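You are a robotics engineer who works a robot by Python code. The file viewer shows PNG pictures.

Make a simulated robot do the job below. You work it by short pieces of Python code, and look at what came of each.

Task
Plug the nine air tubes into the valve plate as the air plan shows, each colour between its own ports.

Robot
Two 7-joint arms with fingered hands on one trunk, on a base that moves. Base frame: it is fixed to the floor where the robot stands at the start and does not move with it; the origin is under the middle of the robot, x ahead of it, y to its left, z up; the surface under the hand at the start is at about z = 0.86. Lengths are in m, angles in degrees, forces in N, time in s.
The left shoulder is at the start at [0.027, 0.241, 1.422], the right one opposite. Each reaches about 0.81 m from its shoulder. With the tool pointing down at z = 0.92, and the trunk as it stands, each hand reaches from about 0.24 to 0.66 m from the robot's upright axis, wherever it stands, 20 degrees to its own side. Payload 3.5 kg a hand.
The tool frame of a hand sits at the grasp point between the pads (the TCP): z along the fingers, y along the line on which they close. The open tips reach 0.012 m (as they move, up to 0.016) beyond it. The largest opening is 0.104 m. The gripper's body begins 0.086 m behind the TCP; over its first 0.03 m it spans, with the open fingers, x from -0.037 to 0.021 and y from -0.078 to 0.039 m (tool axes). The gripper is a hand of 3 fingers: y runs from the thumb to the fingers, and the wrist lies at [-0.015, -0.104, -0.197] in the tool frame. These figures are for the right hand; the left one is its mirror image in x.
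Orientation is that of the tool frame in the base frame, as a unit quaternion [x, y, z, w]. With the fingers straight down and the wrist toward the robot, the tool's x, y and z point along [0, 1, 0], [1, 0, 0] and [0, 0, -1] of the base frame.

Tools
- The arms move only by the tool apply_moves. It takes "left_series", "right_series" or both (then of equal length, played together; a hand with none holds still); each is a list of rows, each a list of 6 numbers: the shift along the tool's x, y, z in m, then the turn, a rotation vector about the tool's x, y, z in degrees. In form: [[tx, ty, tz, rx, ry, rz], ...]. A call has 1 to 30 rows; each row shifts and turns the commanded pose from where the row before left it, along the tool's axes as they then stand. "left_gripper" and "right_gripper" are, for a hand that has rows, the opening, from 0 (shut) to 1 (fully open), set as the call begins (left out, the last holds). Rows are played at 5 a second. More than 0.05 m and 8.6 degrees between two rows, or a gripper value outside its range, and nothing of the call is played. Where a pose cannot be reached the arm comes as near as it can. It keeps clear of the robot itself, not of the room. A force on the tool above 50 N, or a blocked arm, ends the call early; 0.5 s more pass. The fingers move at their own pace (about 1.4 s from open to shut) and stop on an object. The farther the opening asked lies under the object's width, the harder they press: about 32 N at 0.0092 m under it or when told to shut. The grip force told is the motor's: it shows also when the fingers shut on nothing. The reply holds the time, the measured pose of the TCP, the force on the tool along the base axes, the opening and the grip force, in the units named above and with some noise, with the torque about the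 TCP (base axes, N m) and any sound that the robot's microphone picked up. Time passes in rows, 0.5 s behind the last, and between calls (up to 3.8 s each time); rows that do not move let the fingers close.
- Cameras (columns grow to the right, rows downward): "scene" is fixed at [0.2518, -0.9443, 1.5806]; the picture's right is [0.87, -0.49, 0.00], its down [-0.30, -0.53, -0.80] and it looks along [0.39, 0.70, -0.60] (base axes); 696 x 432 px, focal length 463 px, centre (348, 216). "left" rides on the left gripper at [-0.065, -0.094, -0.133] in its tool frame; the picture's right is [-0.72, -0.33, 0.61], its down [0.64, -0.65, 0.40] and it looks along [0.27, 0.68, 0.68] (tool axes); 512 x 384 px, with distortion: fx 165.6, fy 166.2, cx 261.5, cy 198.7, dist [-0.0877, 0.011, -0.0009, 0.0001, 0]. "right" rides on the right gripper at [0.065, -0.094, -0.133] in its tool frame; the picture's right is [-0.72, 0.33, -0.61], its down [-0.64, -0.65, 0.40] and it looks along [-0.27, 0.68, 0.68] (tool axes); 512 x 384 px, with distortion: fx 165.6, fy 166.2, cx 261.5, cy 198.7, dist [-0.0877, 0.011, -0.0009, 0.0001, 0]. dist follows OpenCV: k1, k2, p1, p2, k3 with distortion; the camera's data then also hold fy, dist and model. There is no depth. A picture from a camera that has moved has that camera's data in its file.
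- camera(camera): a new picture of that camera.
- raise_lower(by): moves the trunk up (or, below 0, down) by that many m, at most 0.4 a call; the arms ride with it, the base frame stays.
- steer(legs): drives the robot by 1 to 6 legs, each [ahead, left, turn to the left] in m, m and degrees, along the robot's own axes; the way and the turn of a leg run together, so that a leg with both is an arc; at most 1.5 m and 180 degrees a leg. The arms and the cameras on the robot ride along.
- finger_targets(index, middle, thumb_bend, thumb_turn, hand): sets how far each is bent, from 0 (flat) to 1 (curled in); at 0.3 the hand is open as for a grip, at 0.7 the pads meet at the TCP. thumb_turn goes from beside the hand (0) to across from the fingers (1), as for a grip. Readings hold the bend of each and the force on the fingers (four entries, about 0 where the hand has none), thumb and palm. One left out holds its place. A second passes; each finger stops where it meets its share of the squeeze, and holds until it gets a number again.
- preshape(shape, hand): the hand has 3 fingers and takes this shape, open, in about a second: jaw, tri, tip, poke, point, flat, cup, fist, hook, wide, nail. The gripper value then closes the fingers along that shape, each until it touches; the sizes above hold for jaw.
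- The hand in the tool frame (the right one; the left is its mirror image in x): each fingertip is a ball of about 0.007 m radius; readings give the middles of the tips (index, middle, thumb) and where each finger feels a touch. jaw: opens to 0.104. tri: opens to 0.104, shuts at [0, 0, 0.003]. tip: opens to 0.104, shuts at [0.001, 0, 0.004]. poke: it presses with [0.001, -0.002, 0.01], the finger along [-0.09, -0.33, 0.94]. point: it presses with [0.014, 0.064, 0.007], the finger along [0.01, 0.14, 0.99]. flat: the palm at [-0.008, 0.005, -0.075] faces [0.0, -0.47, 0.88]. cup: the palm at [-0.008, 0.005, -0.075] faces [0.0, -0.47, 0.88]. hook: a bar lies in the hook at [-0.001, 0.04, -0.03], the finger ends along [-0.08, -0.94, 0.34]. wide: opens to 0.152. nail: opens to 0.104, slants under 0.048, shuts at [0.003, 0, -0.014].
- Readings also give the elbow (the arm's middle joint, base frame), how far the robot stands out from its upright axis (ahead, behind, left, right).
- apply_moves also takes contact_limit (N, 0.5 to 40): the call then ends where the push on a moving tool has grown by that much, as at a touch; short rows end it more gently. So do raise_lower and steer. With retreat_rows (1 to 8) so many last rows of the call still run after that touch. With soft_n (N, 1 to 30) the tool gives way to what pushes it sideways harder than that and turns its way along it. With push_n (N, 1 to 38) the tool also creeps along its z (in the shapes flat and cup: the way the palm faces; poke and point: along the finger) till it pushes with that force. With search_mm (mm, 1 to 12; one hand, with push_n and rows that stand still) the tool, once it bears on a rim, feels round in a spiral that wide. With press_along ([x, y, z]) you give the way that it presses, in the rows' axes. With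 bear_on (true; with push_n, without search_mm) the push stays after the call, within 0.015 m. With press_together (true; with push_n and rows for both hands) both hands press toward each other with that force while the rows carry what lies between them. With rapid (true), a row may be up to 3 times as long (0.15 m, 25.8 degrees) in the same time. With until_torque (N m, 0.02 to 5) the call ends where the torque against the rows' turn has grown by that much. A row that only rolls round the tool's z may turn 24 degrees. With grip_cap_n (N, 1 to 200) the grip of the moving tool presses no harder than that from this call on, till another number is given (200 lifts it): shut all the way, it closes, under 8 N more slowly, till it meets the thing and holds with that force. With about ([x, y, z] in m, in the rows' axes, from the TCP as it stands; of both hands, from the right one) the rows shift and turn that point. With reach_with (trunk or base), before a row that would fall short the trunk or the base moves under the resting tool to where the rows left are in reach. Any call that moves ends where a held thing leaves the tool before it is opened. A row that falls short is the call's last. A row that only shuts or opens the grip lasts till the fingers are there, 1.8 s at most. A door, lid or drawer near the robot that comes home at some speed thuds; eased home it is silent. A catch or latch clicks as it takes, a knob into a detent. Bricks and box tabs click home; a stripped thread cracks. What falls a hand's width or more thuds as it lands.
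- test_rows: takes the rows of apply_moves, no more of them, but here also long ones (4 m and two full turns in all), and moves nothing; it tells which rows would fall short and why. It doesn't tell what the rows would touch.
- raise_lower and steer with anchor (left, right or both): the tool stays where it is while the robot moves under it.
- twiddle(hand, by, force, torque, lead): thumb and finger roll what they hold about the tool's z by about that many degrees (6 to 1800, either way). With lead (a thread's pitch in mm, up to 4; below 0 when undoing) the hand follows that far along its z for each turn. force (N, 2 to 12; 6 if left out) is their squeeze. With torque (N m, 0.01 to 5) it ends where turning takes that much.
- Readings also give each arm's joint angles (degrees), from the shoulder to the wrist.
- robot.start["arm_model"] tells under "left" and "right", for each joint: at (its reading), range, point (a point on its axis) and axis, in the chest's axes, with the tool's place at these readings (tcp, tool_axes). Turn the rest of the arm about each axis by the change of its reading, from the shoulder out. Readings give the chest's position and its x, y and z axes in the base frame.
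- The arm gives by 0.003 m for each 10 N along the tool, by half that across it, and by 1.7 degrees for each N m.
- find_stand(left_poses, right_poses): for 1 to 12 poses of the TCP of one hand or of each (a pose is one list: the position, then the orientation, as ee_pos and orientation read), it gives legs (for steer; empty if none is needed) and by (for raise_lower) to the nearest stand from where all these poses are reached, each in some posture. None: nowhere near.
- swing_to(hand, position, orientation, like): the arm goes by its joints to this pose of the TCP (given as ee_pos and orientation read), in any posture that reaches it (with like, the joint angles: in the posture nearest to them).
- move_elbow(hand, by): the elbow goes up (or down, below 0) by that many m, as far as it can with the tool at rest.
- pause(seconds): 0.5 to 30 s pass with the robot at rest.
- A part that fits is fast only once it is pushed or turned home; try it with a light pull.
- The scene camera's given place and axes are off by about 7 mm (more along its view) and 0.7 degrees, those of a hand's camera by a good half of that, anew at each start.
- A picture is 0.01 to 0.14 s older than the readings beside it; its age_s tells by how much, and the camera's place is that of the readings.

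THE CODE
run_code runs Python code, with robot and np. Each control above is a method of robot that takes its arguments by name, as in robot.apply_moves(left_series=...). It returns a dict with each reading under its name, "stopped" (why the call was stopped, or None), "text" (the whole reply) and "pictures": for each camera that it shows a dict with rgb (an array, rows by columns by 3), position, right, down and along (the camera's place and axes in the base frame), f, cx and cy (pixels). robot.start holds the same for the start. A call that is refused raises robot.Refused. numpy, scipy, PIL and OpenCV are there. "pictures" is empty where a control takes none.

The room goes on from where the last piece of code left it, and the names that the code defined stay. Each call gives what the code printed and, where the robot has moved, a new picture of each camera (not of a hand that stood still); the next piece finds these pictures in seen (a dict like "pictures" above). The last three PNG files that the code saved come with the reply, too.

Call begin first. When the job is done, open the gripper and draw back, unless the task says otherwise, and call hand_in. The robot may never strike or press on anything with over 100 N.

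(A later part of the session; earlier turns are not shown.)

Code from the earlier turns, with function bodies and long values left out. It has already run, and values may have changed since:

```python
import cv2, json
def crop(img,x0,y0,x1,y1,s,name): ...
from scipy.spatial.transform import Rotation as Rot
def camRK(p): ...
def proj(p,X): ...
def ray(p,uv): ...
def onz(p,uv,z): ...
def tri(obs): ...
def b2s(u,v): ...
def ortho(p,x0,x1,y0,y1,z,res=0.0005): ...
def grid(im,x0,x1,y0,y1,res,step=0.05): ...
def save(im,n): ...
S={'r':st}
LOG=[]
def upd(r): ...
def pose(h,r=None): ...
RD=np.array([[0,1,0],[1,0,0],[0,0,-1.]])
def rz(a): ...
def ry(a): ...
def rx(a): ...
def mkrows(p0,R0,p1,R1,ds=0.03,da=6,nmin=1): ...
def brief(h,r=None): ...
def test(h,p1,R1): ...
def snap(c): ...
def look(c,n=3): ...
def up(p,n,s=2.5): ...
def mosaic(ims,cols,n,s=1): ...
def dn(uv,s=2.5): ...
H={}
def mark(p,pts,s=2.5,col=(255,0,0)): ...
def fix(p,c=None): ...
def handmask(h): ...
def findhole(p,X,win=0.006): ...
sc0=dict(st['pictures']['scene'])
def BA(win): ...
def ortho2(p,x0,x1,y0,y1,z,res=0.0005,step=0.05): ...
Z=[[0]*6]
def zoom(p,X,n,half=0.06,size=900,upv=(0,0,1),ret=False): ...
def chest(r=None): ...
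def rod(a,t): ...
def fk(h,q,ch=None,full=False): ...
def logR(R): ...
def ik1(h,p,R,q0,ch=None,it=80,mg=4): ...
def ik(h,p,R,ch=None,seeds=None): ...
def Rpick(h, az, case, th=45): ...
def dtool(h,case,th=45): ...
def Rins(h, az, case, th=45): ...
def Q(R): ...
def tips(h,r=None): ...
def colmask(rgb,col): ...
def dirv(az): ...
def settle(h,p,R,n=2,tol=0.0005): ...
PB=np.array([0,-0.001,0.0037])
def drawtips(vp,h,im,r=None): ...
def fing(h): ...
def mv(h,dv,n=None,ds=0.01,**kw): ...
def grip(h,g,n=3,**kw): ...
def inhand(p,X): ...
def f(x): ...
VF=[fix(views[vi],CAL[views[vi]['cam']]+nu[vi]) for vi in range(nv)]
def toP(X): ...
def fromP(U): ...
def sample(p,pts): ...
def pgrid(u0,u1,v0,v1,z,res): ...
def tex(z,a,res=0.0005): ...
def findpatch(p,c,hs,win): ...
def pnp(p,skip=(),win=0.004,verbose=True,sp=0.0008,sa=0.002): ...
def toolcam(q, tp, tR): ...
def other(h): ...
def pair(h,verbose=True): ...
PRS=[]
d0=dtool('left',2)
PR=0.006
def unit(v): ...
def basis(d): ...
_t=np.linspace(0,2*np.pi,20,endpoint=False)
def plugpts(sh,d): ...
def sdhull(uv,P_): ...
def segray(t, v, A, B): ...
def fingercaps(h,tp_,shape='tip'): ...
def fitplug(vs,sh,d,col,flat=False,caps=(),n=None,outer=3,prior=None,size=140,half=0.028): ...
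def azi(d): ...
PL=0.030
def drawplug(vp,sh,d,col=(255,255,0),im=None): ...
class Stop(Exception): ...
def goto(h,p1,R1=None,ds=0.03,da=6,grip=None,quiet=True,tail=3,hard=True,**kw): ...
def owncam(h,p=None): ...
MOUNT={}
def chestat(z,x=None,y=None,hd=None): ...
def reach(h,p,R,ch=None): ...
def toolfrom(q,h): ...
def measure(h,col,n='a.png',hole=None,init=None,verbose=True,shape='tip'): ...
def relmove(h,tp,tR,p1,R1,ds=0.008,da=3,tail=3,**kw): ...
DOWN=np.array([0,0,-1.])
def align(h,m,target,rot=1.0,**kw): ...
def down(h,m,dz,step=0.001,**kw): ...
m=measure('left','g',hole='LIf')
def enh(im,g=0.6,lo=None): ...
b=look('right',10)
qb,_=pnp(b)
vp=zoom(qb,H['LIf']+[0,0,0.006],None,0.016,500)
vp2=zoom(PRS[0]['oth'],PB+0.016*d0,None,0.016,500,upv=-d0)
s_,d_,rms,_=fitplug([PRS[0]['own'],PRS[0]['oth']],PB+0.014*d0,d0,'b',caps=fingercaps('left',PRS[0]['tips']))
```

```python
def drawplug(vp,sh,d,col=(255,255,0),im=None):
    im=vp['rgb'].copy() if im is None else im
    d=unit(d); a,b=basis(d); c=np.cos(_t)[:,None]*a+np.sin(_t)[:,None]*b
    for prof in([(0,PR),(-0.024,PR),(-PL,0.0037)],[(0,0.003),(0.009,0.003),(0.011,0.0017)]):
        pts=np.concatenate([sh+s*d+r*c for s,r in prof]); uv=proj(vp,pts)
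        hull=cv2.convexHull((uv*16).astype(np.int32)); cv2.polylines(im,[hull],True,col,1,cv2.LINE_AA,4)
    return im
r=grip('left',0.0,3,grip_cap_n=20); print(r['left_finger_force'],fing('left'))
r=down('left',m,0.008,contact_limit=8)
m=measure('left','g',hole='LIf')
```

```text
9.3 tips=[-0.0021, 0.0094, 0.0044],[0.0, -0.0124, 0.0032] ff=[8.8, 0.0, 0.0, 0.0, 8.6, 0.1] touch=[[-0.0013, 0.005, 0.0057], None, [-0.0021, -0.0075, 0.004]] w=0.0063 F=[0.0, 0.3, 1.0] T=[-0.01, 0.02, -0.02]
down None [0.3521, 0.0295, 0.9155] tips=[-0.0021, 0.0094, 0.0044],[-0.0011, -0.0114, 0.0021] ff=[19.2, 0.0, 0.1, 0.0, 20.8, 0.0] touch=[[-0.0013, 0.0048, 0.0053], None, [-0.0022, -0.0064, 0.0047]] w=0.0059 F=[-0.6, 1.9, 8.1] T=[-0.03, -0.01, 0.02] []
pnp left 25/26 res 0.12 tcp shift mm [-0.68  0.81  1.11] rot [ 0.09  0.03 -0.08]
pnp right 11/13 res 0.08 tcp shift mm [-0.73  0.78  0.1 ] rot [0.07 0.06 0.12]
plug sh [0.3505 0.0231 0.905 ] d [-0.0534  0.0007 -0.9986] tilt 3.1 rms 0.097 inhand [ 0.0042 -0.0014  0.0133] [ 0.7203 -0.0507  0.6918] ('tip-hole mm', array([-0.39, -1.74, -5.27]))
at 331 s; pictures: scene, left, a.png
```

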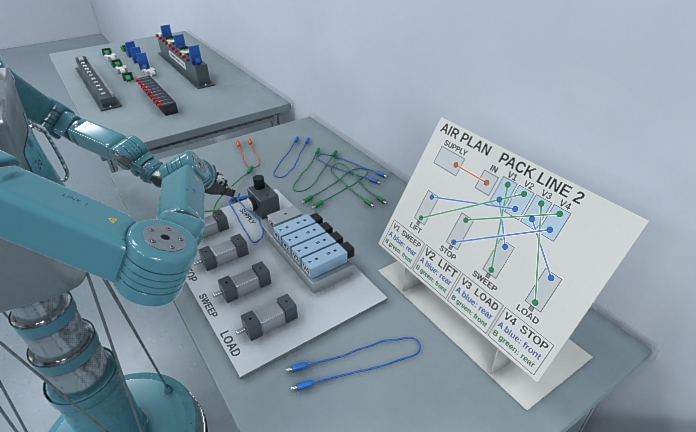

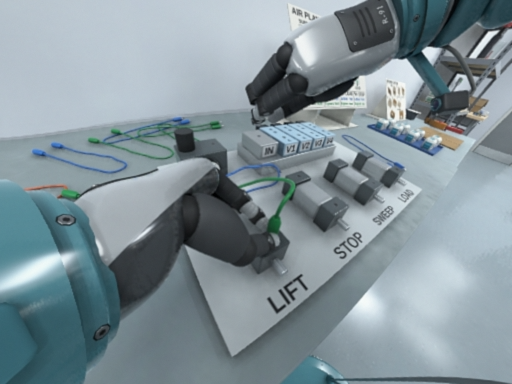

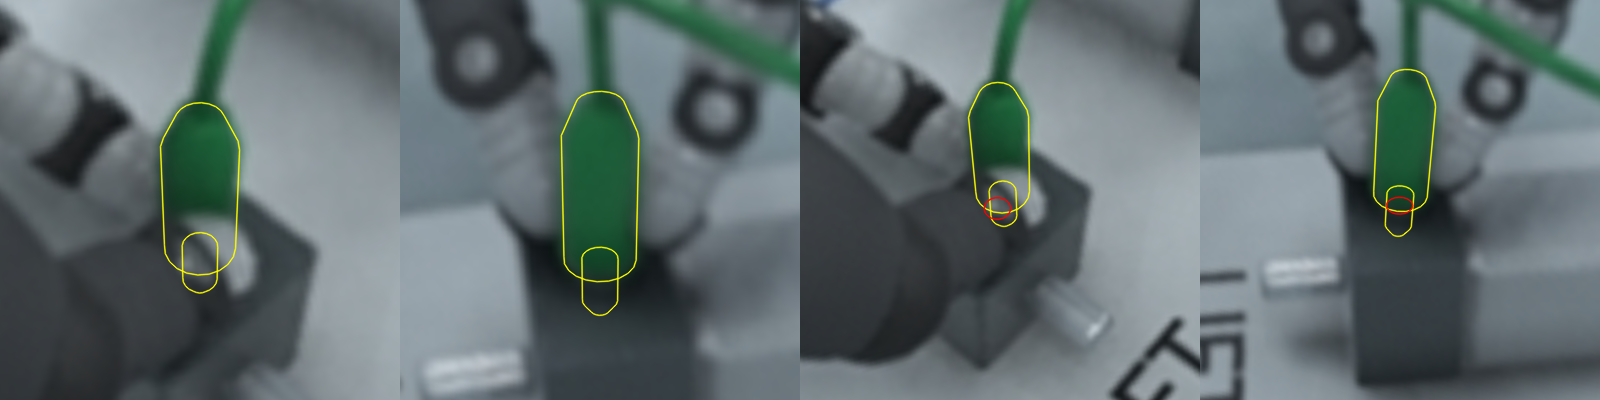

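```python
r=upd(robot.apply_moves(left_series=[list(map(float,np.r_[m['tR'].T@np.array([0,0.0001,-0.001]),0,0,0]))]*5+Z*2,contact_limit=8)); print(r['stopped'],r['left_ee_pos'],fing('left'),r['text'][-200:])
m=measure('left','g',hole='LIf')
```

```text
None [0.3548, 0.0293, 0.9145] tips=[-0.0021, 0.0094, 0.0044],[-0.0023, -0.0114, 0.0015] ff=[18.0, 0.1, 0.0, 0.0, 22.7, 0.1] touch=[[-0.0035, 0.0048, 0.0048], None, [-0.0029, -0.0064, 0.004]] w=0.006 F=[-1.5, 4.3, 14.2] T=[-0.09, 0.04, -0.02] t x, y, heading: [-0.001, -0.001, 0.1]
stands out: [0.478, 0.24, 0.503, 0.475]
chest position: [0.0217, 0.001, 1.3032]
chest axes: [[0.998, 0.0, -0.0626], [0.0, 1.0, -0.0003], [0.0626, 0.0003, 0.998]]
pnp left 26/27 res 0.12 tcp shift mm [0.2  0.62 0.55] rot [ 0.06 -0.13  0.07]
pnp right 11/13 res 0.07 tcp shift mm [-0.7   0.68 -0.46] rot [0.06 0.   0.1 ]
plug sh [0.3508 0.0235 0.9045] d [-0.0873 -0.0003 -0.9962] tilt 5.0 rms 0.094 inhand [ 0.0035 -0.0017  0.013 ] [ 0.7164 -0.0872  0.6922] ('tip-hole mm', array([-0.4 , -1.38, -5.71]))
at 332 s; pictures: scene, a.png
```

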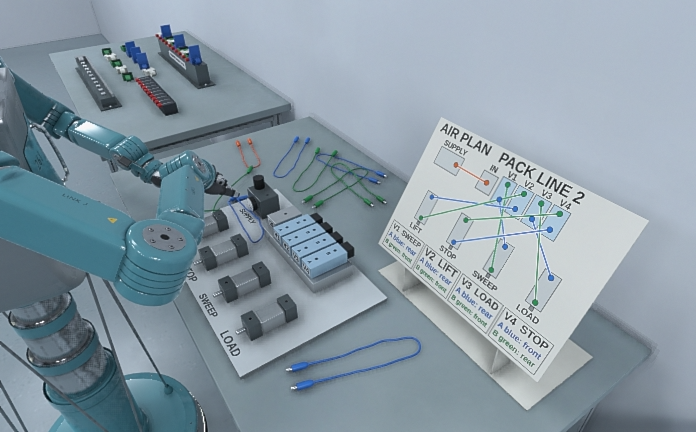

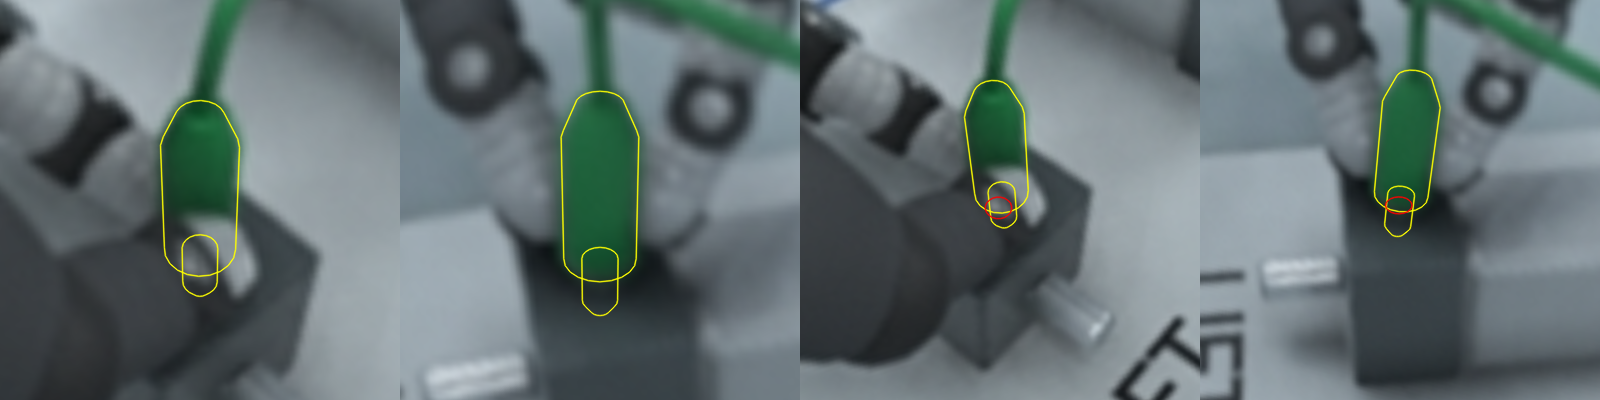

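```python
def shift(h,m,dv,n=2,tail=2,**kw):
    r=upd(robot.apply_moves(**{h+'_series':[list(map(float,np.r_[m['tR'].T@np.array(dv)/n,0,0,0]))]*n+Z*tail},**kw))
    print('shift',r['stopped'],r[h+'_ee_pos'],fing(h),[x for x in r['text'].split('\n') if 'heard' in x]); return r
shift('left',m,[-0.002,0.0015,0],n=3)
m=measure('left','g',hole='LIf')
```

```text
shift None [0.3533, 0.0307, 0.913] tips=[-0.0021, 0.0094, 0.0044],[-0.0023, -0.0114, 0.0015] ff=[19.0, 0.0, 0.0, 0.0, 19.3, 0.0] touch=[[-0.0017, 0.0053, 0.005], None, [-0.0034, -0.0059, 0.0036]] w=0.0059 F=[1.9, 1.2, 12.0] T=[-0.08, -0.04, 0.04] []
pnp left 25/25 res 0.12 tcp shift mm [-0.7   0.22  0.75] rot [ 0.11 -0.02 -0.01]
pnp right 12/13 res 0.09 tcp shift mm [-0.76  0.61 -0.39] rot [ 0.07 -0.    0.1 ]
plug sh [0.3505 0.0237 0.9039] d [-0.0709 -0.0391 -0.9967] tilt 4.6 rms 0.102 inhand [ 0.0032 -0.0014  0.0134] [ 0.6924 -0.0657  0.7185] ('tip-hole mm', array([-0.53, -1.52, -6.39]))
at 333 s; pictures: scene, a.png
```

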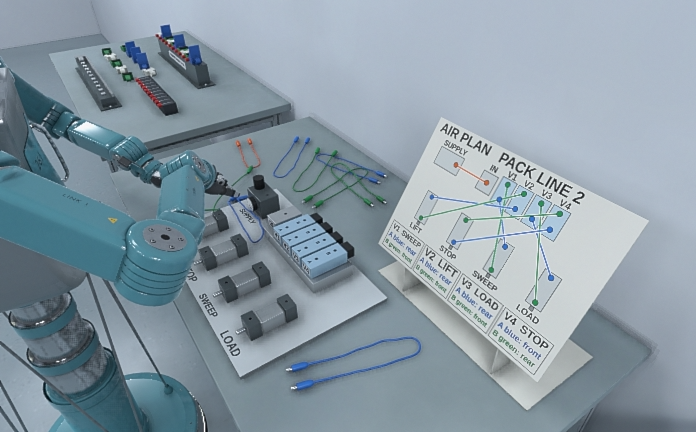

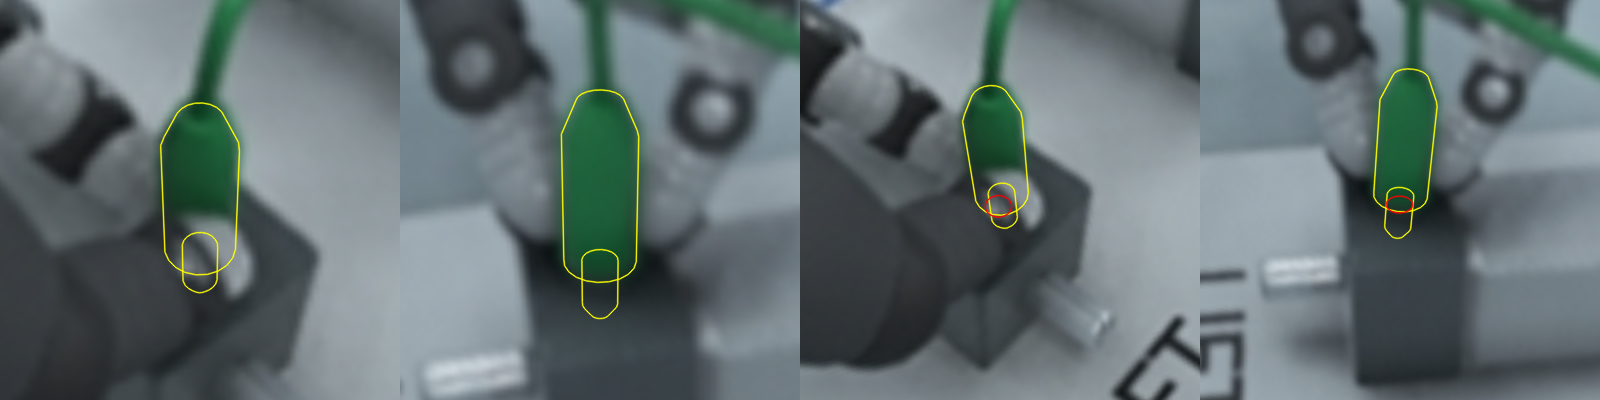

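```python
print([ (l['time'],x) for l in LOG for x in l['text'].split('\n') if 'heard' in x])
r=grip('left',0.0,2,grip_cap_n=200); print(r['left_finger_force'],fing('left'))
for i in range(3):
    r=shift('left',m,[-0.0007,0.0003,-0.002],n=2)
    if 'heard' in r['text'] or r['stopped']: break
m=measure('left','g',hole='LIf')
```

```text
[(155.7, 'heard: thud')]
31.6 tips=[-0.0015, 0.003, 0.0012],[-0.0001, -0.0034, -0.0008] ff=[0.0, 0.1, 0.0, 0.1, 31.2, 0.1] touch=[None, None, [-0.0013, -0.0033, 0.0054]] w=0.0023 F=[2.6, 7.6, 8.3] T=[-0.04, 0.02, 0.02]
shift None [0.3544, 0.0341, 0.9098] tips=[-0.0013, 0.0026, 0.0024],[-0.0001, -0.0034, -0.0008] ff=[0.1, 0.1, 0.1, 0.0, 0.1, 0.0] touch=None w=0.0018 F=[4.3, 6.5, 11.2] T=[-0.09, 0.03, 0.05] []
shift None [0.3543, 0.0343, 0.9096] tips=[-0.0013, 0.0026, 0.0024],[-0.0001, -0.0034, -0.0008] ff=[0.1, 0.0, 0.1, 0.0, 0.0, 0.0] touch=None w=0.0017 F=[3.3, 7.3, 14.8] T=[-0.05, 0.06, 0.03] []
shift None [0.3535, 0.0368, 0.9103] tips=[-0.0013, 0.0026, 0.0024],[-0.0001, -0.0034, -0.0008] ff=[0.0, 0.1, 0.0, 0.1, 0.0, 0.0] touch=None w=0.0017 F=[4.8, 7.8, 17.9] T=[-0.07, 0.04, 0.02] []
pnp left 24/25 res 0.10 tcp shift mm [-0.78 -1.07  0.91] rot [ 0.1  -0.01 -0.02]
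pnp right 11/13 res 0.11 tcp shift mm [-0.67  0.71 -0.39] rot [0.07 0.   0.1 ]
plug sh [0.35   0.0235 0.9026] d [ 0.043   0.0319 -0.9986] tilt 3.1 rms 0.094 inhand [-0.0018 -0.0012  0.0152] [0.7595 0.0351 0.6496] ('tip-hole mm', array([ 0.13, -1.06, -7.71]))
at 337 s; pictures: scene, left, a.png
```

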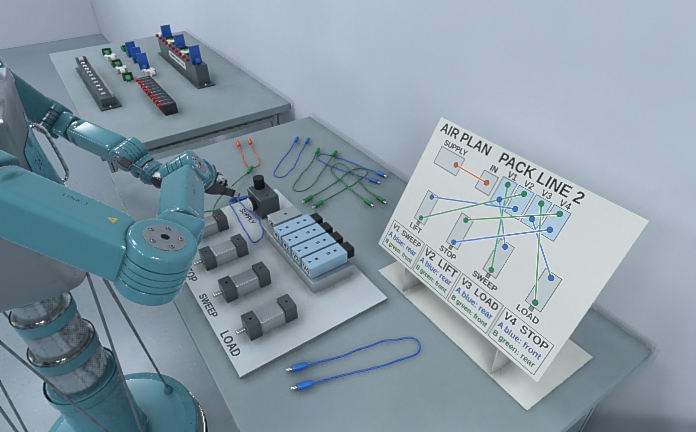

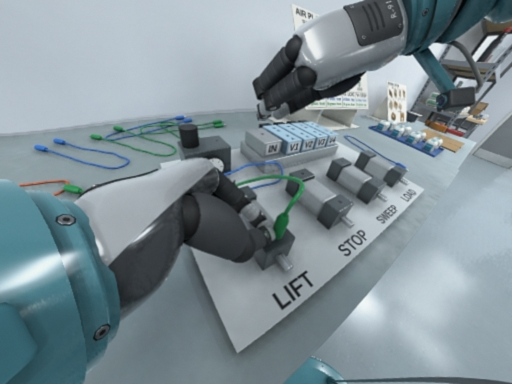

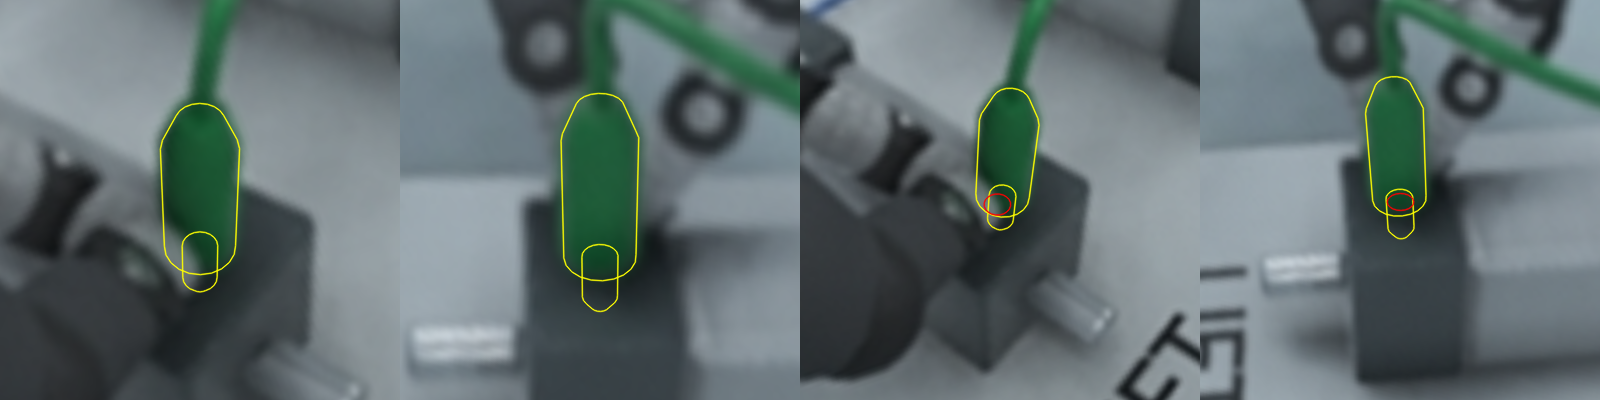

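```python
shift('left',m,[0.001,0.004,0.012],n=4)
goto('left',pose('left')[0]+[0.005,0.05,0.05],grip=0.3)
goto('left',[0.42,0.25,1.02])
# right camera low and near
def campose(h,C,R):
    return np.array(C)-R@MOUNT[h][0]
Rv=Rpick('right',10,2,50)
print(Rv@MOUNT['right'][0])
C=H['LIf']+[-0.01,-0.075,0.075]
pv=campose('right',C,Rv); print(pv)
goto('right',pv,Rv,ds=0.015)
b=look('right',6); qb,_=pnp(b)
a=look('left'); qa,_=pnp(a)
sh,d,rms,ims=fitplug([qb,qa],H['LIf']+[0,0,0.002],DOWN,'g'); print(sh-H['LIf'],d,rms)
vp=zoom(qb,H['LIf']+[0,0,0.012],None,0.025,600)
mosaic([enh(vp['rgb']),drawplug(vp,H['LIf']+[0,0,0.0],DOWN)],2,'a.png')
```

```text
shift stopped in row 6 (left hand): the held thing left the tool; the commanded pose is now the measured one [0.352, 0.0367, 0.9121] tips=[-0.0039, -0.0093, -0.0044],[0.0069, 0.0061, -0.0035] ff=[0.1, 0.1, 0.0, 0.0, 0.1, 0.0] touch=None w=0.0034 F=[-0.2, 0.4, 0.8] T=[-0.01, 0.01, 0.02] []
[-0.1196 -0.116   0.0319]
[0.46   0.0658 0.9434]
pnp: few 2
pnp left 24/24 res 0.10 tcp shift mm [-1.3   0.62 -0.41] rot [ 0.12  0.08 -0.06]
[-0.0006 -0.0019  0.0029] [ 0.0515 -0.0949 -0.9942] 0.11505587293812547
at 344 s; pictures: scene, right, left, a.png
```

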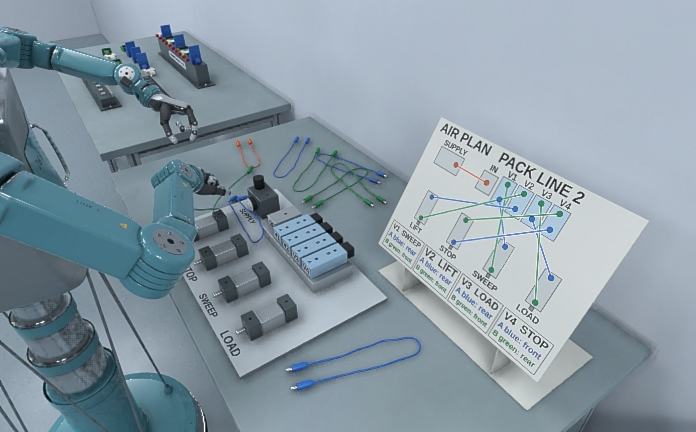

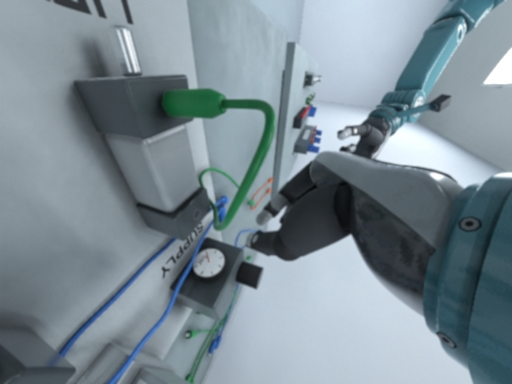

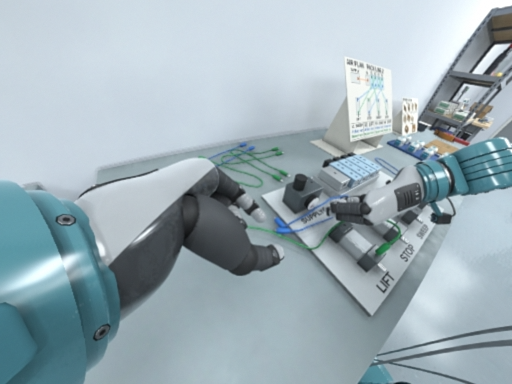

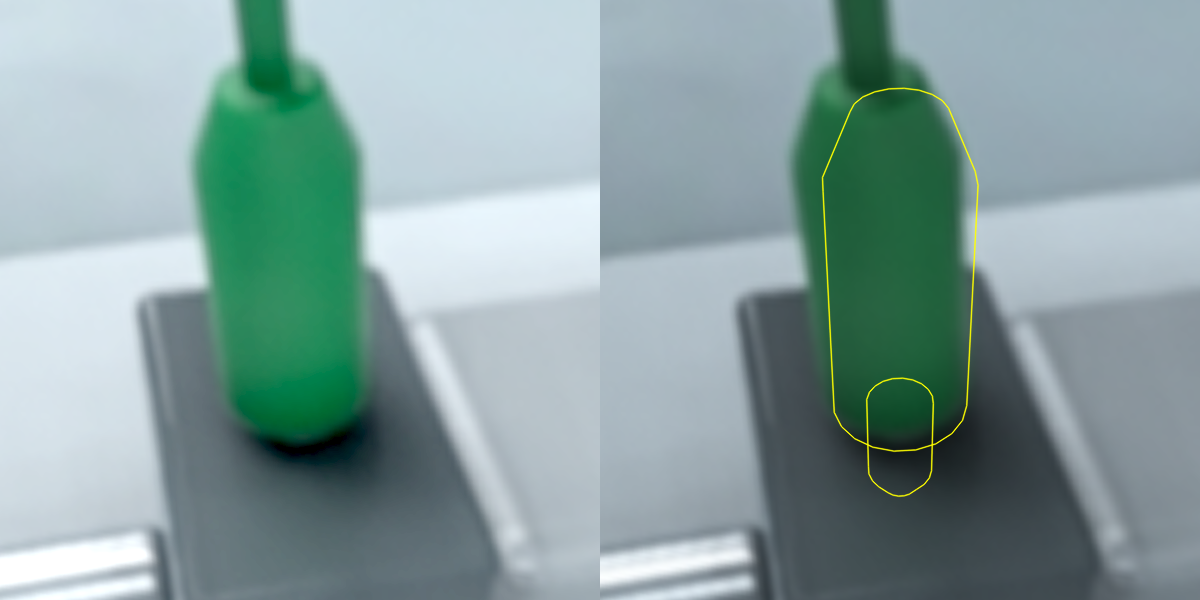

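```python
Rv=Rpick('right',10,2); pv=H['LIf']+rz(10)@[0.10,-0.10,0.09]
goto('right',pose('right')[0]+[0,-0.02,0.05],ds=0.015)
goto('right',pv,Rv,ds=0.02)
upd(robot.preshape(shape='tri',hand='left')); grip('left',0.3)
RT=rz(-70)@RD
print(reach('left',H['LIf']+[0,0,0.022],RT))
goto('left',H['LIf']+[0,0.05,0.12],RT)
goto('left',H['LIf']+[0,0,0.08],RT)
def tpose(h,verbose=True):
    a=look(h,2); qa,_=pnp(a,verbose=verbose); tp,tR=toolfrom(qa,h); return dict(tp=tp,tR=tR,qa=qa)
USED={'LIf'}
m=tpose('left'); print(m['tp'],fing('left'))
relmove('left',m['tp'],m['tR'],H['LIf']+[-0.0005,0,0.023]-RT@[0,0.001,0],RT)
m=tpose('left'); print(m['tp']-H['LIf'],fing('left'),S['r']['left_fingertips'])
b=look('right'); qb,_=pnp(b)
mosaic([zoom(q,H['LIf']+[0,0,0.02],None,0.04,500)['rgb'] for q in(m['qa'],qb)],2,'a.png')
```

```text
27
pnp left 15/15 res 0.09 tcp shift mm [-1.36  0.64 -0.46] rot [ 0.1   0.09 -0.07]
[0.3483 0.0251 0.9813] tips=[-0.008, 0.0224, 0.0038],[0.0001, -0.0233, 0.0029] ff=[0.1, 0.0, 0.1, 0.0, 0.0, 0.1] touch=None w=0.0316 F=[0.7, -1.4, -0.1] T=[-0.01, -0.03, 0.01]
pnp left 12/12 res 0.05 tcp shift mm [-1.57  1.25 -0.23] rot [-0.06  0.08 -0.02]
[-0.0017  0.0012  0.0221] tips=[-0.009, 0.0233, 0.0045],[0.0001, -0.0233, 0.0029] ff=[0.1, 0.0, 0.0, 0.0, 0.1, 0.0] touch=None w=0.0313 F=[0.3, 1.0, 0.0] T=[-0.01, -0.01, -0.01] [[-0.009, 0.0233, 0.0045], [0.0098, 0.0217, 0.0036], [0.0001, -0.0233, 0.0029]]
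pnp right 16/16 res 0.08 tcp shift mm [-0.66  1.34 -1.13] rot [0.06 0.05 0.03]
at 357 s; pictures: scene, right, left, a.png
```

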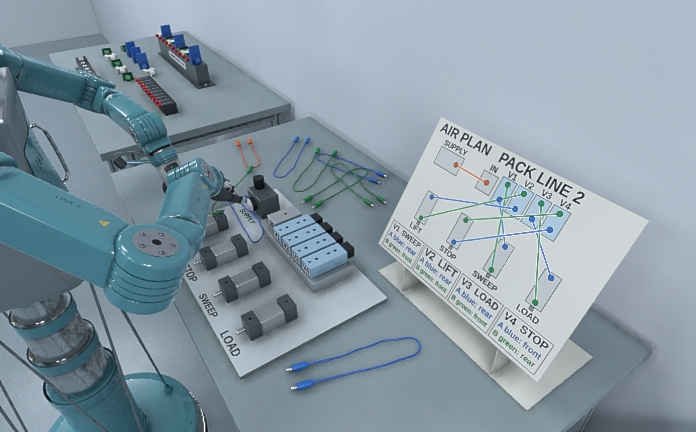

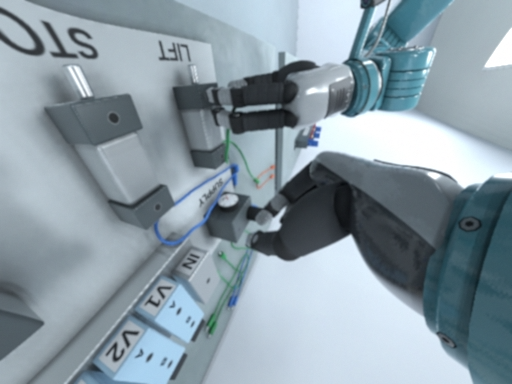

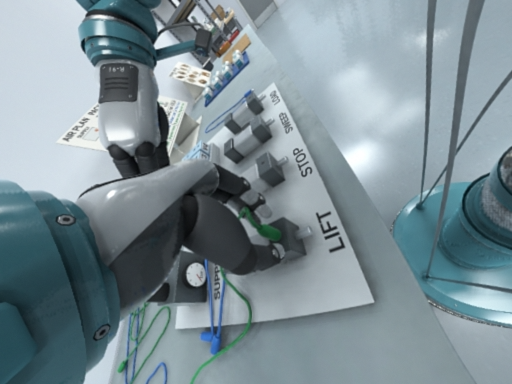

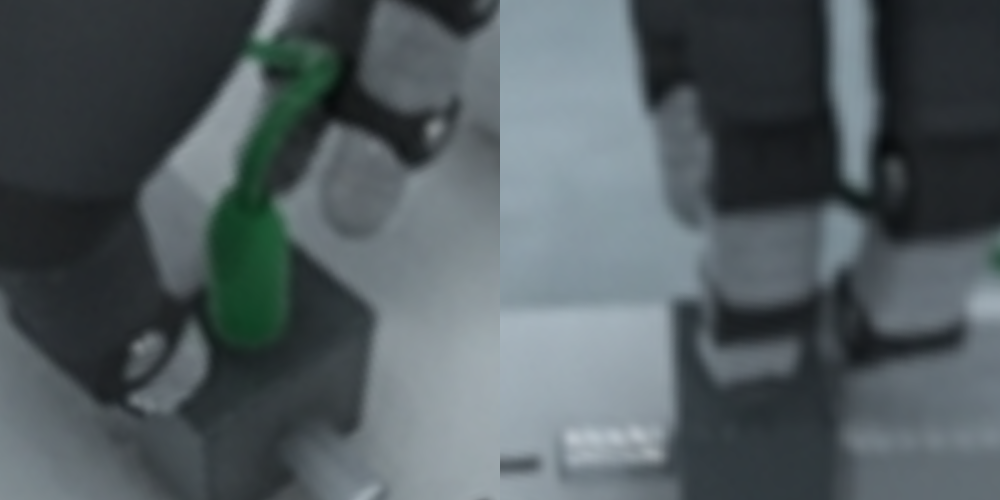

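```python
def fing(h):
    r=S['r']; return f"tips={r[h+'_fingertips']} ff={r[h+'_finger forces']} g={r[h+'_finger_force']} w={r[h+'_gripper_width']} F={r[h+'_force']}"
shift('left',m,[0.001,-0.0005,0.001])
r=grip('left',0.0,6,grip_cap_n=15); print(fing('left'))
m=tpose('left'); print(m['tp']-H['LIf'])
ims=[zoom(m['qa'],H['LIf']+[0,0,0.02],None,0.03,400)['rgb']]
for i in range(3):
    r=shift('left',m,[0,0,-0.003],n=3)
    m=tpose('left',False); print(m['tp']-H['LIf']); ims.append(zoom(m['qa'],H['LIf']+[0,0,0.02],None,0.03,400)['rgb'])
    if r['stopped'] or r['left_force'][2]>20: break
mosaic(ims,4,'a.png')
```

```text
shift None [0.3527, 0.0231, 0.9236] tips=[[-0.009, 0.0233, 0.0045], [0.0098, 0.0217, 0.0036], [0.0001, -0.0233, 0.0029]] ff=[0.0, 0.1, 0.0, 0.0, 0.0, 0.0] g=0.0 w=0.0313 F=[-0.1, 0.0, -0.4] []
tips=[[-0.0102, 0.0095, 0.0052], [0.0107, 0.0001, 0.0013], [-0.0001, -0.01, 0.0029]] ff=[6.6, 1.4, 0.1, 0.0, 9.7, 0.0] g=10.9 w=0.0005 F=[-0.7, 2.1, 0.4]
pnp left 12/12 res 0.06 tcp shift mm [-1.01  1.37  0.8 ] rot [-0.03  0.03  0.06]
[-0.0004  0.0006  0.0239]
shift None [0.3529, 0.023, 0.9232] tips=[[-0.0102, 0.0095, 0.0052], [0.0089, -0.0006, 0.002], [0.0008, -0.01, 0.0026]] ff=[10.2, 5.6, 0.0, 0.1, 15.7, 0.0] g=15.7 w=0.0003 F=[-0.8, 1.6, 3.7] []
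[0.0001 0.     0.0239]
shift None [0.3532, 0.023, 0.923] tips=[[-0.0102, 0.0095, 0.0052], [0.0089, -0.0006, 0.002], [0.0002, -0.0088, 0.0032]] ff=[10.7, 5.2, 0.0, 0.1, 17.2, 0.0] g=14.7 w=0.0003 F=[-2.6, 3.4, 9.8] []
[0.0007 0.0001 0.023 ]
shift None [0.3533, 0.0243, 0.9226] tips=[[-0.0102, 0.0095, 0.0052], [0.0089, -0.0006, 0.002], [0.0002, -0.0088, 0.0032]] ff=[10.9, 5.5, 0.0, 0.1, 16.8, 0.0] g=15.2 w=0.0003 F=[-2.5, 2.1, 10.7] []
[0.0005 0.0002 0.0215]
at 364 s; pictures: scene, left, a.png
```

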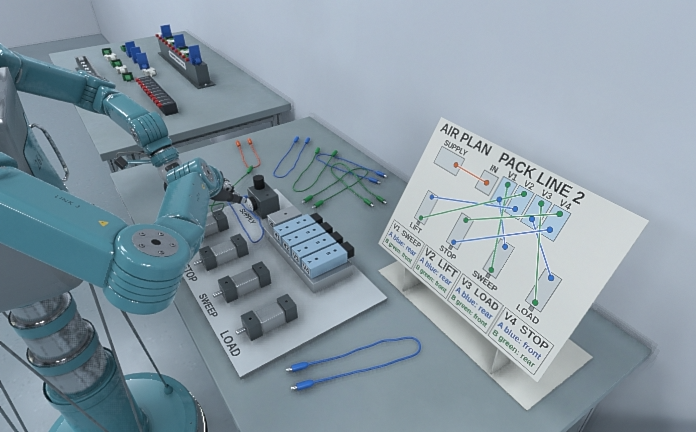

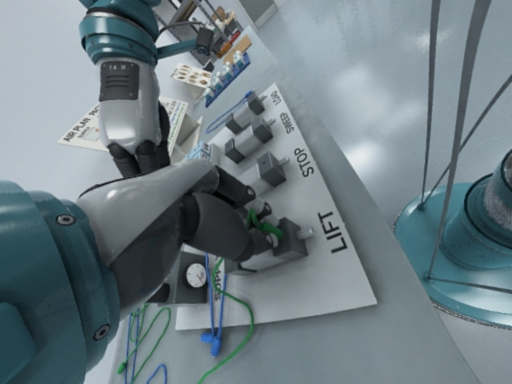

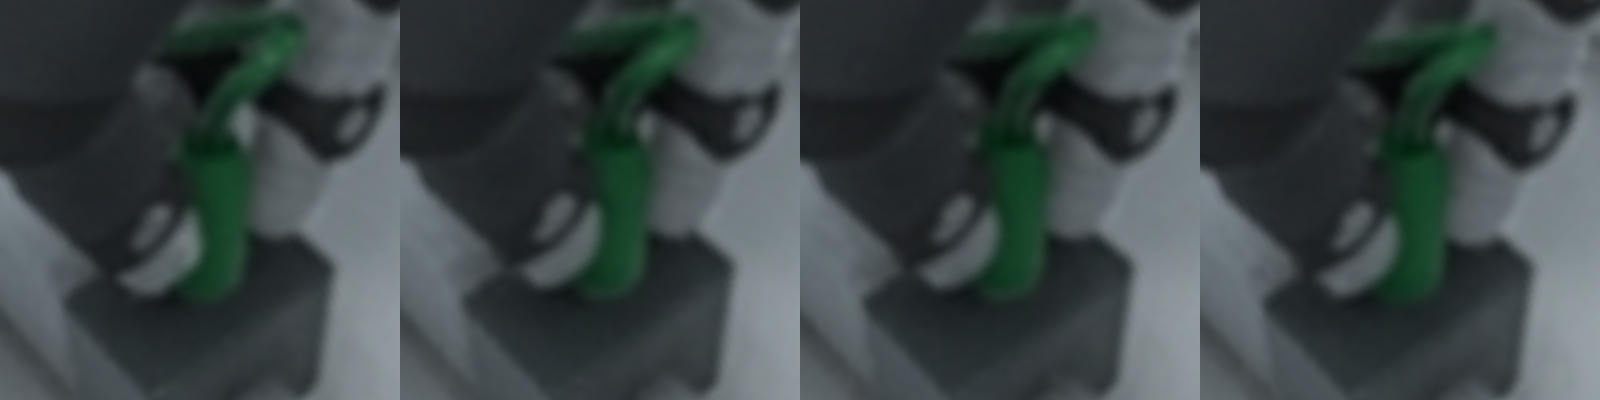

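```python
ims=[]
for i in range(4):
    r=shift('left',m,[-0.0004,0.0002,-0.003],n=3)
    m=tpose('left',False); print(m['tp']-H['LIf']); ims.append(zoom(m['qa'],H['LIf']+[0,0,0.02],None,0.03,400)['rgb'])
    if r['stopped'] or r['left_force'][2]>22: break
mosaic(ims,4,'a.png')
```

```text
shift None [0.3535, 0.0241, 0.9181] tips=[[-0.0102, 0.0095, 0.0052], [0.0089, -0.0006, 0.002], [0.0002, -0.0088, 0.0032]] ff=[10.5, 6.6, 0.0, 0.0, 18.0, 0.1] g=14.5 w=0.0003 F=[-0.8, 2.4, 13.9] ['heard: snap']
[0.0001 0.0003 0.0191]
shift None [0.3528, 0.0247, 0.9181] tips=[[-0.0099, 0.0084, 0.0056], [0.009, -0.0014, 0.0015], [0.0005, -0.0099, 0.0031]] ff=[11.0, 7.0, 0.0, 0.1, 19.4, 0.0] g=15.0 w=0.0003 F=[-0.6, 4.0, 17.5] []
[0.0001 0.0003 0.0187]
shift None [0.3527, 0.0235, 0.917] tips=[[-0.0099, 0.0084, 0.0056], [0.009, -0.0014, 0.0015], [0.0019, -0.0106, 0.0039]] ff=[11.7, 8.3, 0.0, 0.0, 20.4, 0.0] g=15.1 w=0.0003 F=[-2.0, 4.9, 19.1] []
[0.0001 0.0003 0.0166]
shift None [0.3514, 0.024, 0.9145] tips=[[-0.0099, 0.0084, 0.0056], [0.009, -0.0014, 0.0015], [0.0029, -0.0083, 0.0028]] ff=[12.2, 10.1, 0.1, 0.0, 19.6, 0.0] g=14.2 w=0.0003 F=[-0.7, 3.6, 19.8] []
[-0.0003  0.001   0.014 ]
at 368 s; pictures: scene, left, a.png
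```

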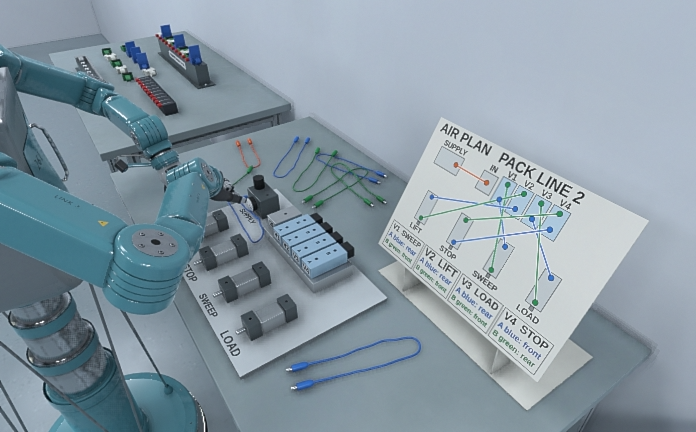

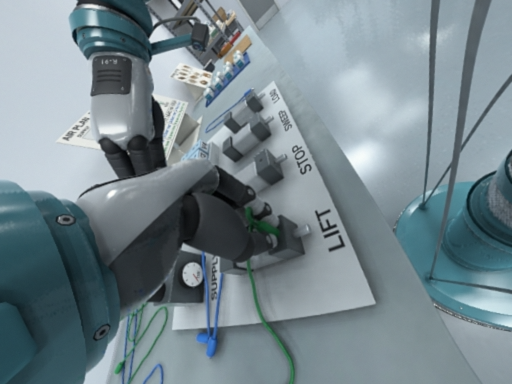

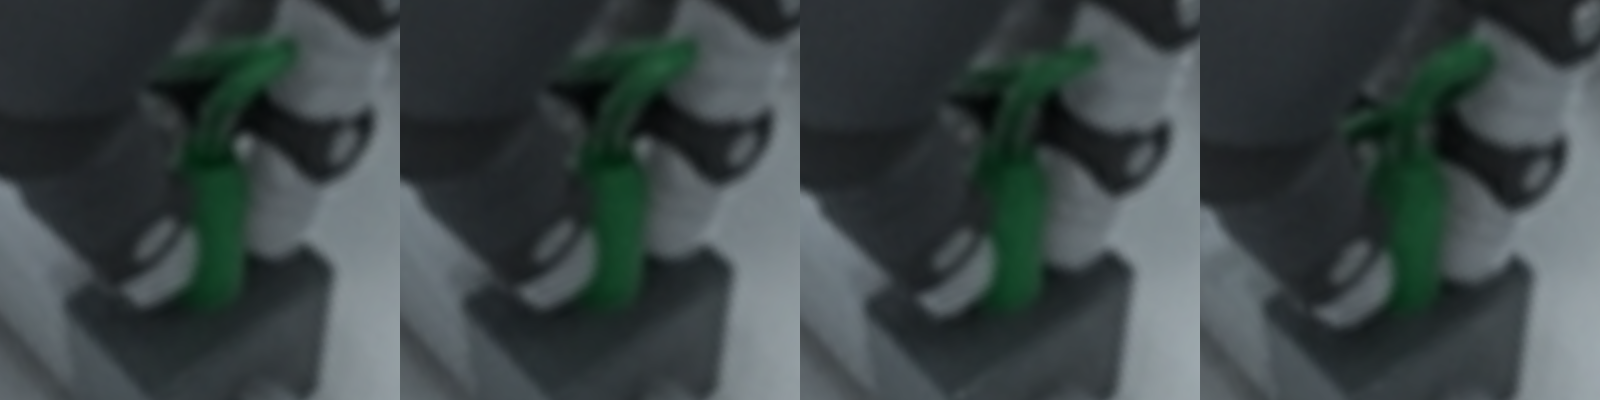

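```python
shift('left',m,[0,-0.001,0.008],n=4)
for i in range(4):
    r=shift('left',m,[0,0,0.0015],n=1)
    if r['left_force'][2]<-3.5 or r['stopped']: break
shift('left',m,[0,0,-0.002],n=1)
grip('left',0.3,4)
goto('left',pose('left')[0]+[0,0,0.07],ds=0.015)
goto('left',[0.42,0.25,1.02],Rins('left',-90,2))
b=look('right',4); qb,_=pnp(b); a=look('left'); qa,_=pnp(a)
sh,d,rms,ims=fitplug([qb,qa],H['LIf']+[0,0,0.002],DOWN,'g'); print(sh-H['LIf'],d,rms)
vp=zoom(qb,H['LIf']+[0,0,0.012],None,0.025,400)
mosaic([drawplug(vp,H['LIf']+[0,0,0.0],DOWN)]+ims,3,'a.png')
save(ortho2(qa,0.35,0.65,0.0,0.4,0.856,0.0004,0.05),'b.png')
```

```text
shift None [0.3517, 0.0246, 0.9148] tips=[[-0.0099, 0.0084, 0.0056], [0.009, -0.0014, 0.0015], [0.0022, -0.0094, 0.0033]] ff=[11.5, 9.1, 0.1, 0.0, 17.2, 0.0] g=15.4 w=0.0003 F=[-0.9, 3.3, 6.7] []
shift None [0.3513, 0.0247, 0.9152] tips=[[-0.0099, 0.0084, 0.0056], [0.0102, -0.0023, 0.0007], [0.0019, -0.009, 0.0035]] ff=[10.3, 0.1, 0.0, 0.0, 16.6, 0.1] g=14.7 w=0.0003 F=[-1.2, 3.1, 3.1] []
shift None [0.3511, 0.0246, 0.9165] tips=[[-0.0099, 0.0084, 0.0056], [0.0102, -0.0023, 0.0007], [0.0019, -0.009, 0.0035]] ff=[9.9, 0.0, 0.0, 0.0, 16.6, 0.1] g=15.7 w=0.0003 F=[-0.3, 2.4, 2.4] []
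shift None [0.3516, 0.0246, 0.9158] tips=[[-0.0107, 0.0074, 0.0044], [0.0089, -0.0011, 0.002], [0.0007, -0.0089, 0.003]] ff=[10.7, 13.1, 0.0, 0.0, 15.7, 0.1] g=15.4 w=0.0003 F=[3.5, 1.6, 0.4] []
shift None [0.3524, 0.0246, 0.9171] tips=[[-0.0092, 0.0087, 0.0062], [0.0081, -0.0021, 0.0016], [-0.0004, -0.0102, 0.003]] ff=[15.0, 19.0, 0.0, 0.0, 15.4, 0.0] g=15.4 w=0.0003 F=[2.4, 1.9, 0.3] []
shift None [0.3524, 0.0245, 0.9169] tips=[[-0.0092, 0.0087, 0.0062], [0.0077, -0.003, 0.0023], [-0.0004, -0.0102, 0.003]] ff=[14.5, 18.9, 0.1, 0.1, 16.2, 0.0] g=14.9 w=0.0003 F=[1.9, 1.7, 1.3] []
pnp right 16/16 res 0.09 tcp shift mm [0.3  0.24 0.09] rot [0.1  0.04 0.05]
pnp left 27/28 res 0.09 tcp shift mm [-0.43 -0.64  1.38] rot [ 0.01 -0.05  0.02]
[-0.0006 -0.0008 -0.    ] [ 0.0216 -0.0667 -0.9975] 0.1527876969532307
at 381 s; pictures: scene, left, a.png, b.png
```

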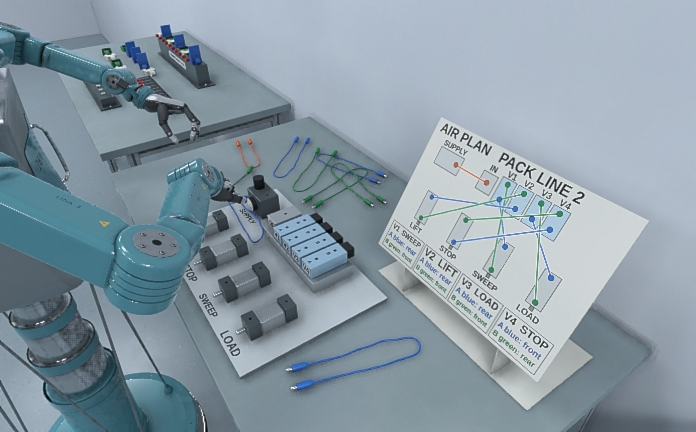

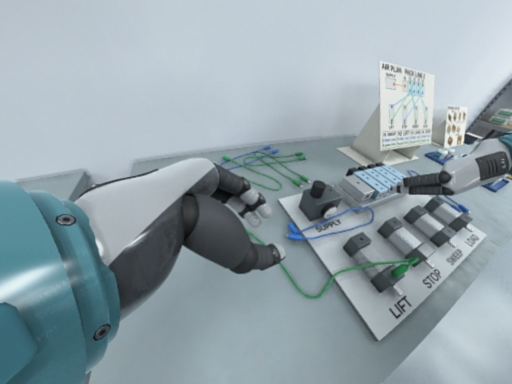

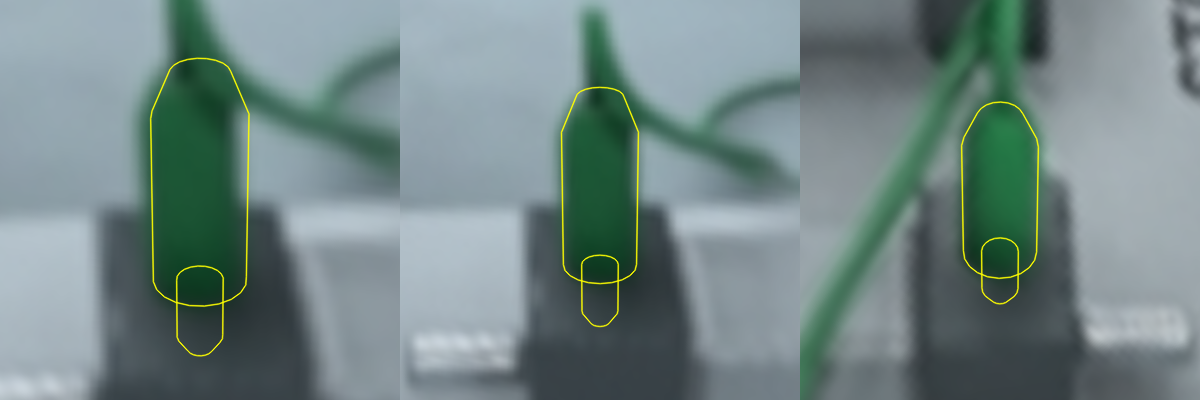

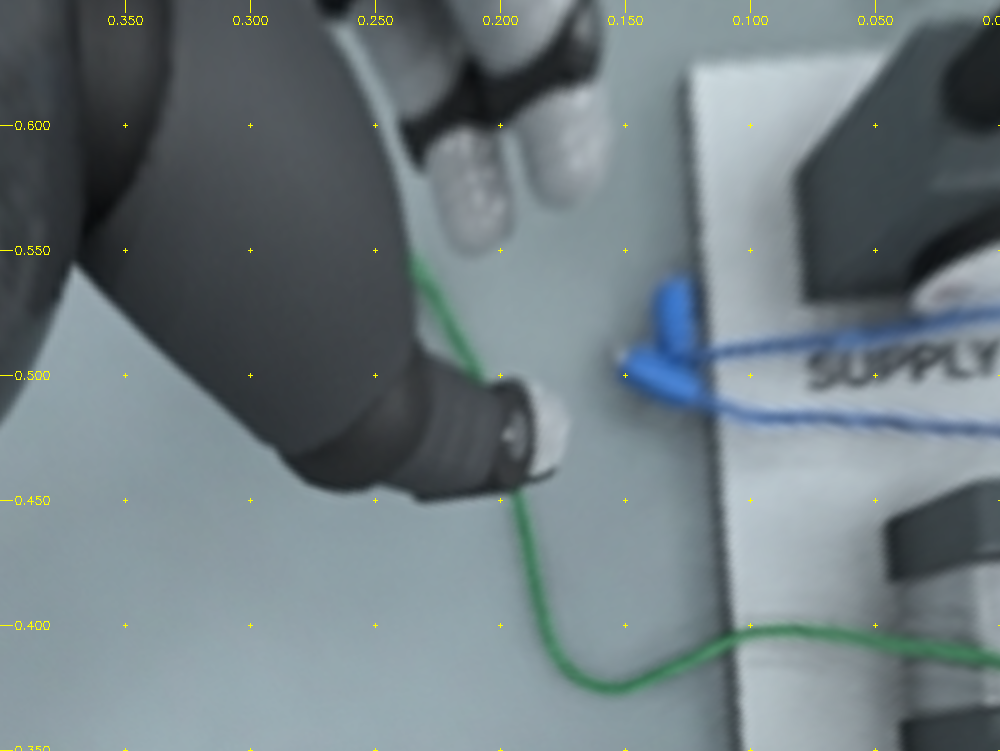

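```python
scf=fix(sc0)
print('board TL',tri([(VF[1],dn((925,195))),(VF[0],dn((888,198))),(scf,(441,117))]))
print('board BL',tri([(VF[0],dn((678,428))),(scf,(378.3,243.2))]))
print('base',onz(scf,[(378.5,270.5),(592,357),(527,410)],0.852))
TL=tri([(VF[1],dn((925,195))),(VF[0],dn((888,198))),(scf,(441,117))])[0]; BL=tri([(VF[0],dn((678,428))),(scf,(378.3,243.2))])[0]
TR=onz(scf,[(648.5,220.5)],TL[2])[0]; BR=onz(scf,[(537,381.5)],BL[2])[0]
print([toP(x) for x in(TL,BL,TR,BR)],toP(onz(scf,[(378.5,270.5),(592,357),(527,410)],0.852)))
print('knob',toP(tri([(VF[0],dn((250,152))),(scf,b2s(474,192))])[0]))
print('table corners',toP(onz(scf,[(311,117),(113,174),(652,350),(228,432)],0.85)))
```

```text
board TL (array([ 0.8404, -0.2943,  1.1951]), [0.6151773027072766, 0.26374385183701066, 0.69954609163093])
board BL (array([ 0.6894, -0.308 ,  0.9353]), [0.5395285616613953, 0.6593902322192854])
base [[ 0.6938 -0.307   0.852 ]
 [ 0.9123 -0.71    0.852 ]
 [ 0.7254 -0.7247  0.852 ]]
[array([ 0.3843, -0.3566,  1.1951]), array([ 0.2327, -0.3585,  0.9353]), array([ 0.3813, -0.7772,  1.1951]), array([ 0.2339, -0.7756,  0.9353])] [[ 0.2371 -0.3578  0.852 ]
 [ 0.4234 -0.7767  0.852 ]
 [ 0.2359 -0.7767  0.852 ]]
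knob [0.1303 0.0294 0.9472]
table corners [[ 0.5366  0.4535  0.85  ]
 [-0.1715  0.4592  0.85  ]
 [ 0.5331 -0.832   0.85  ]
 [-0.2002 -0.5201  0.85  ]]
at 381 s; pictures: none, as the robot has not moved
```

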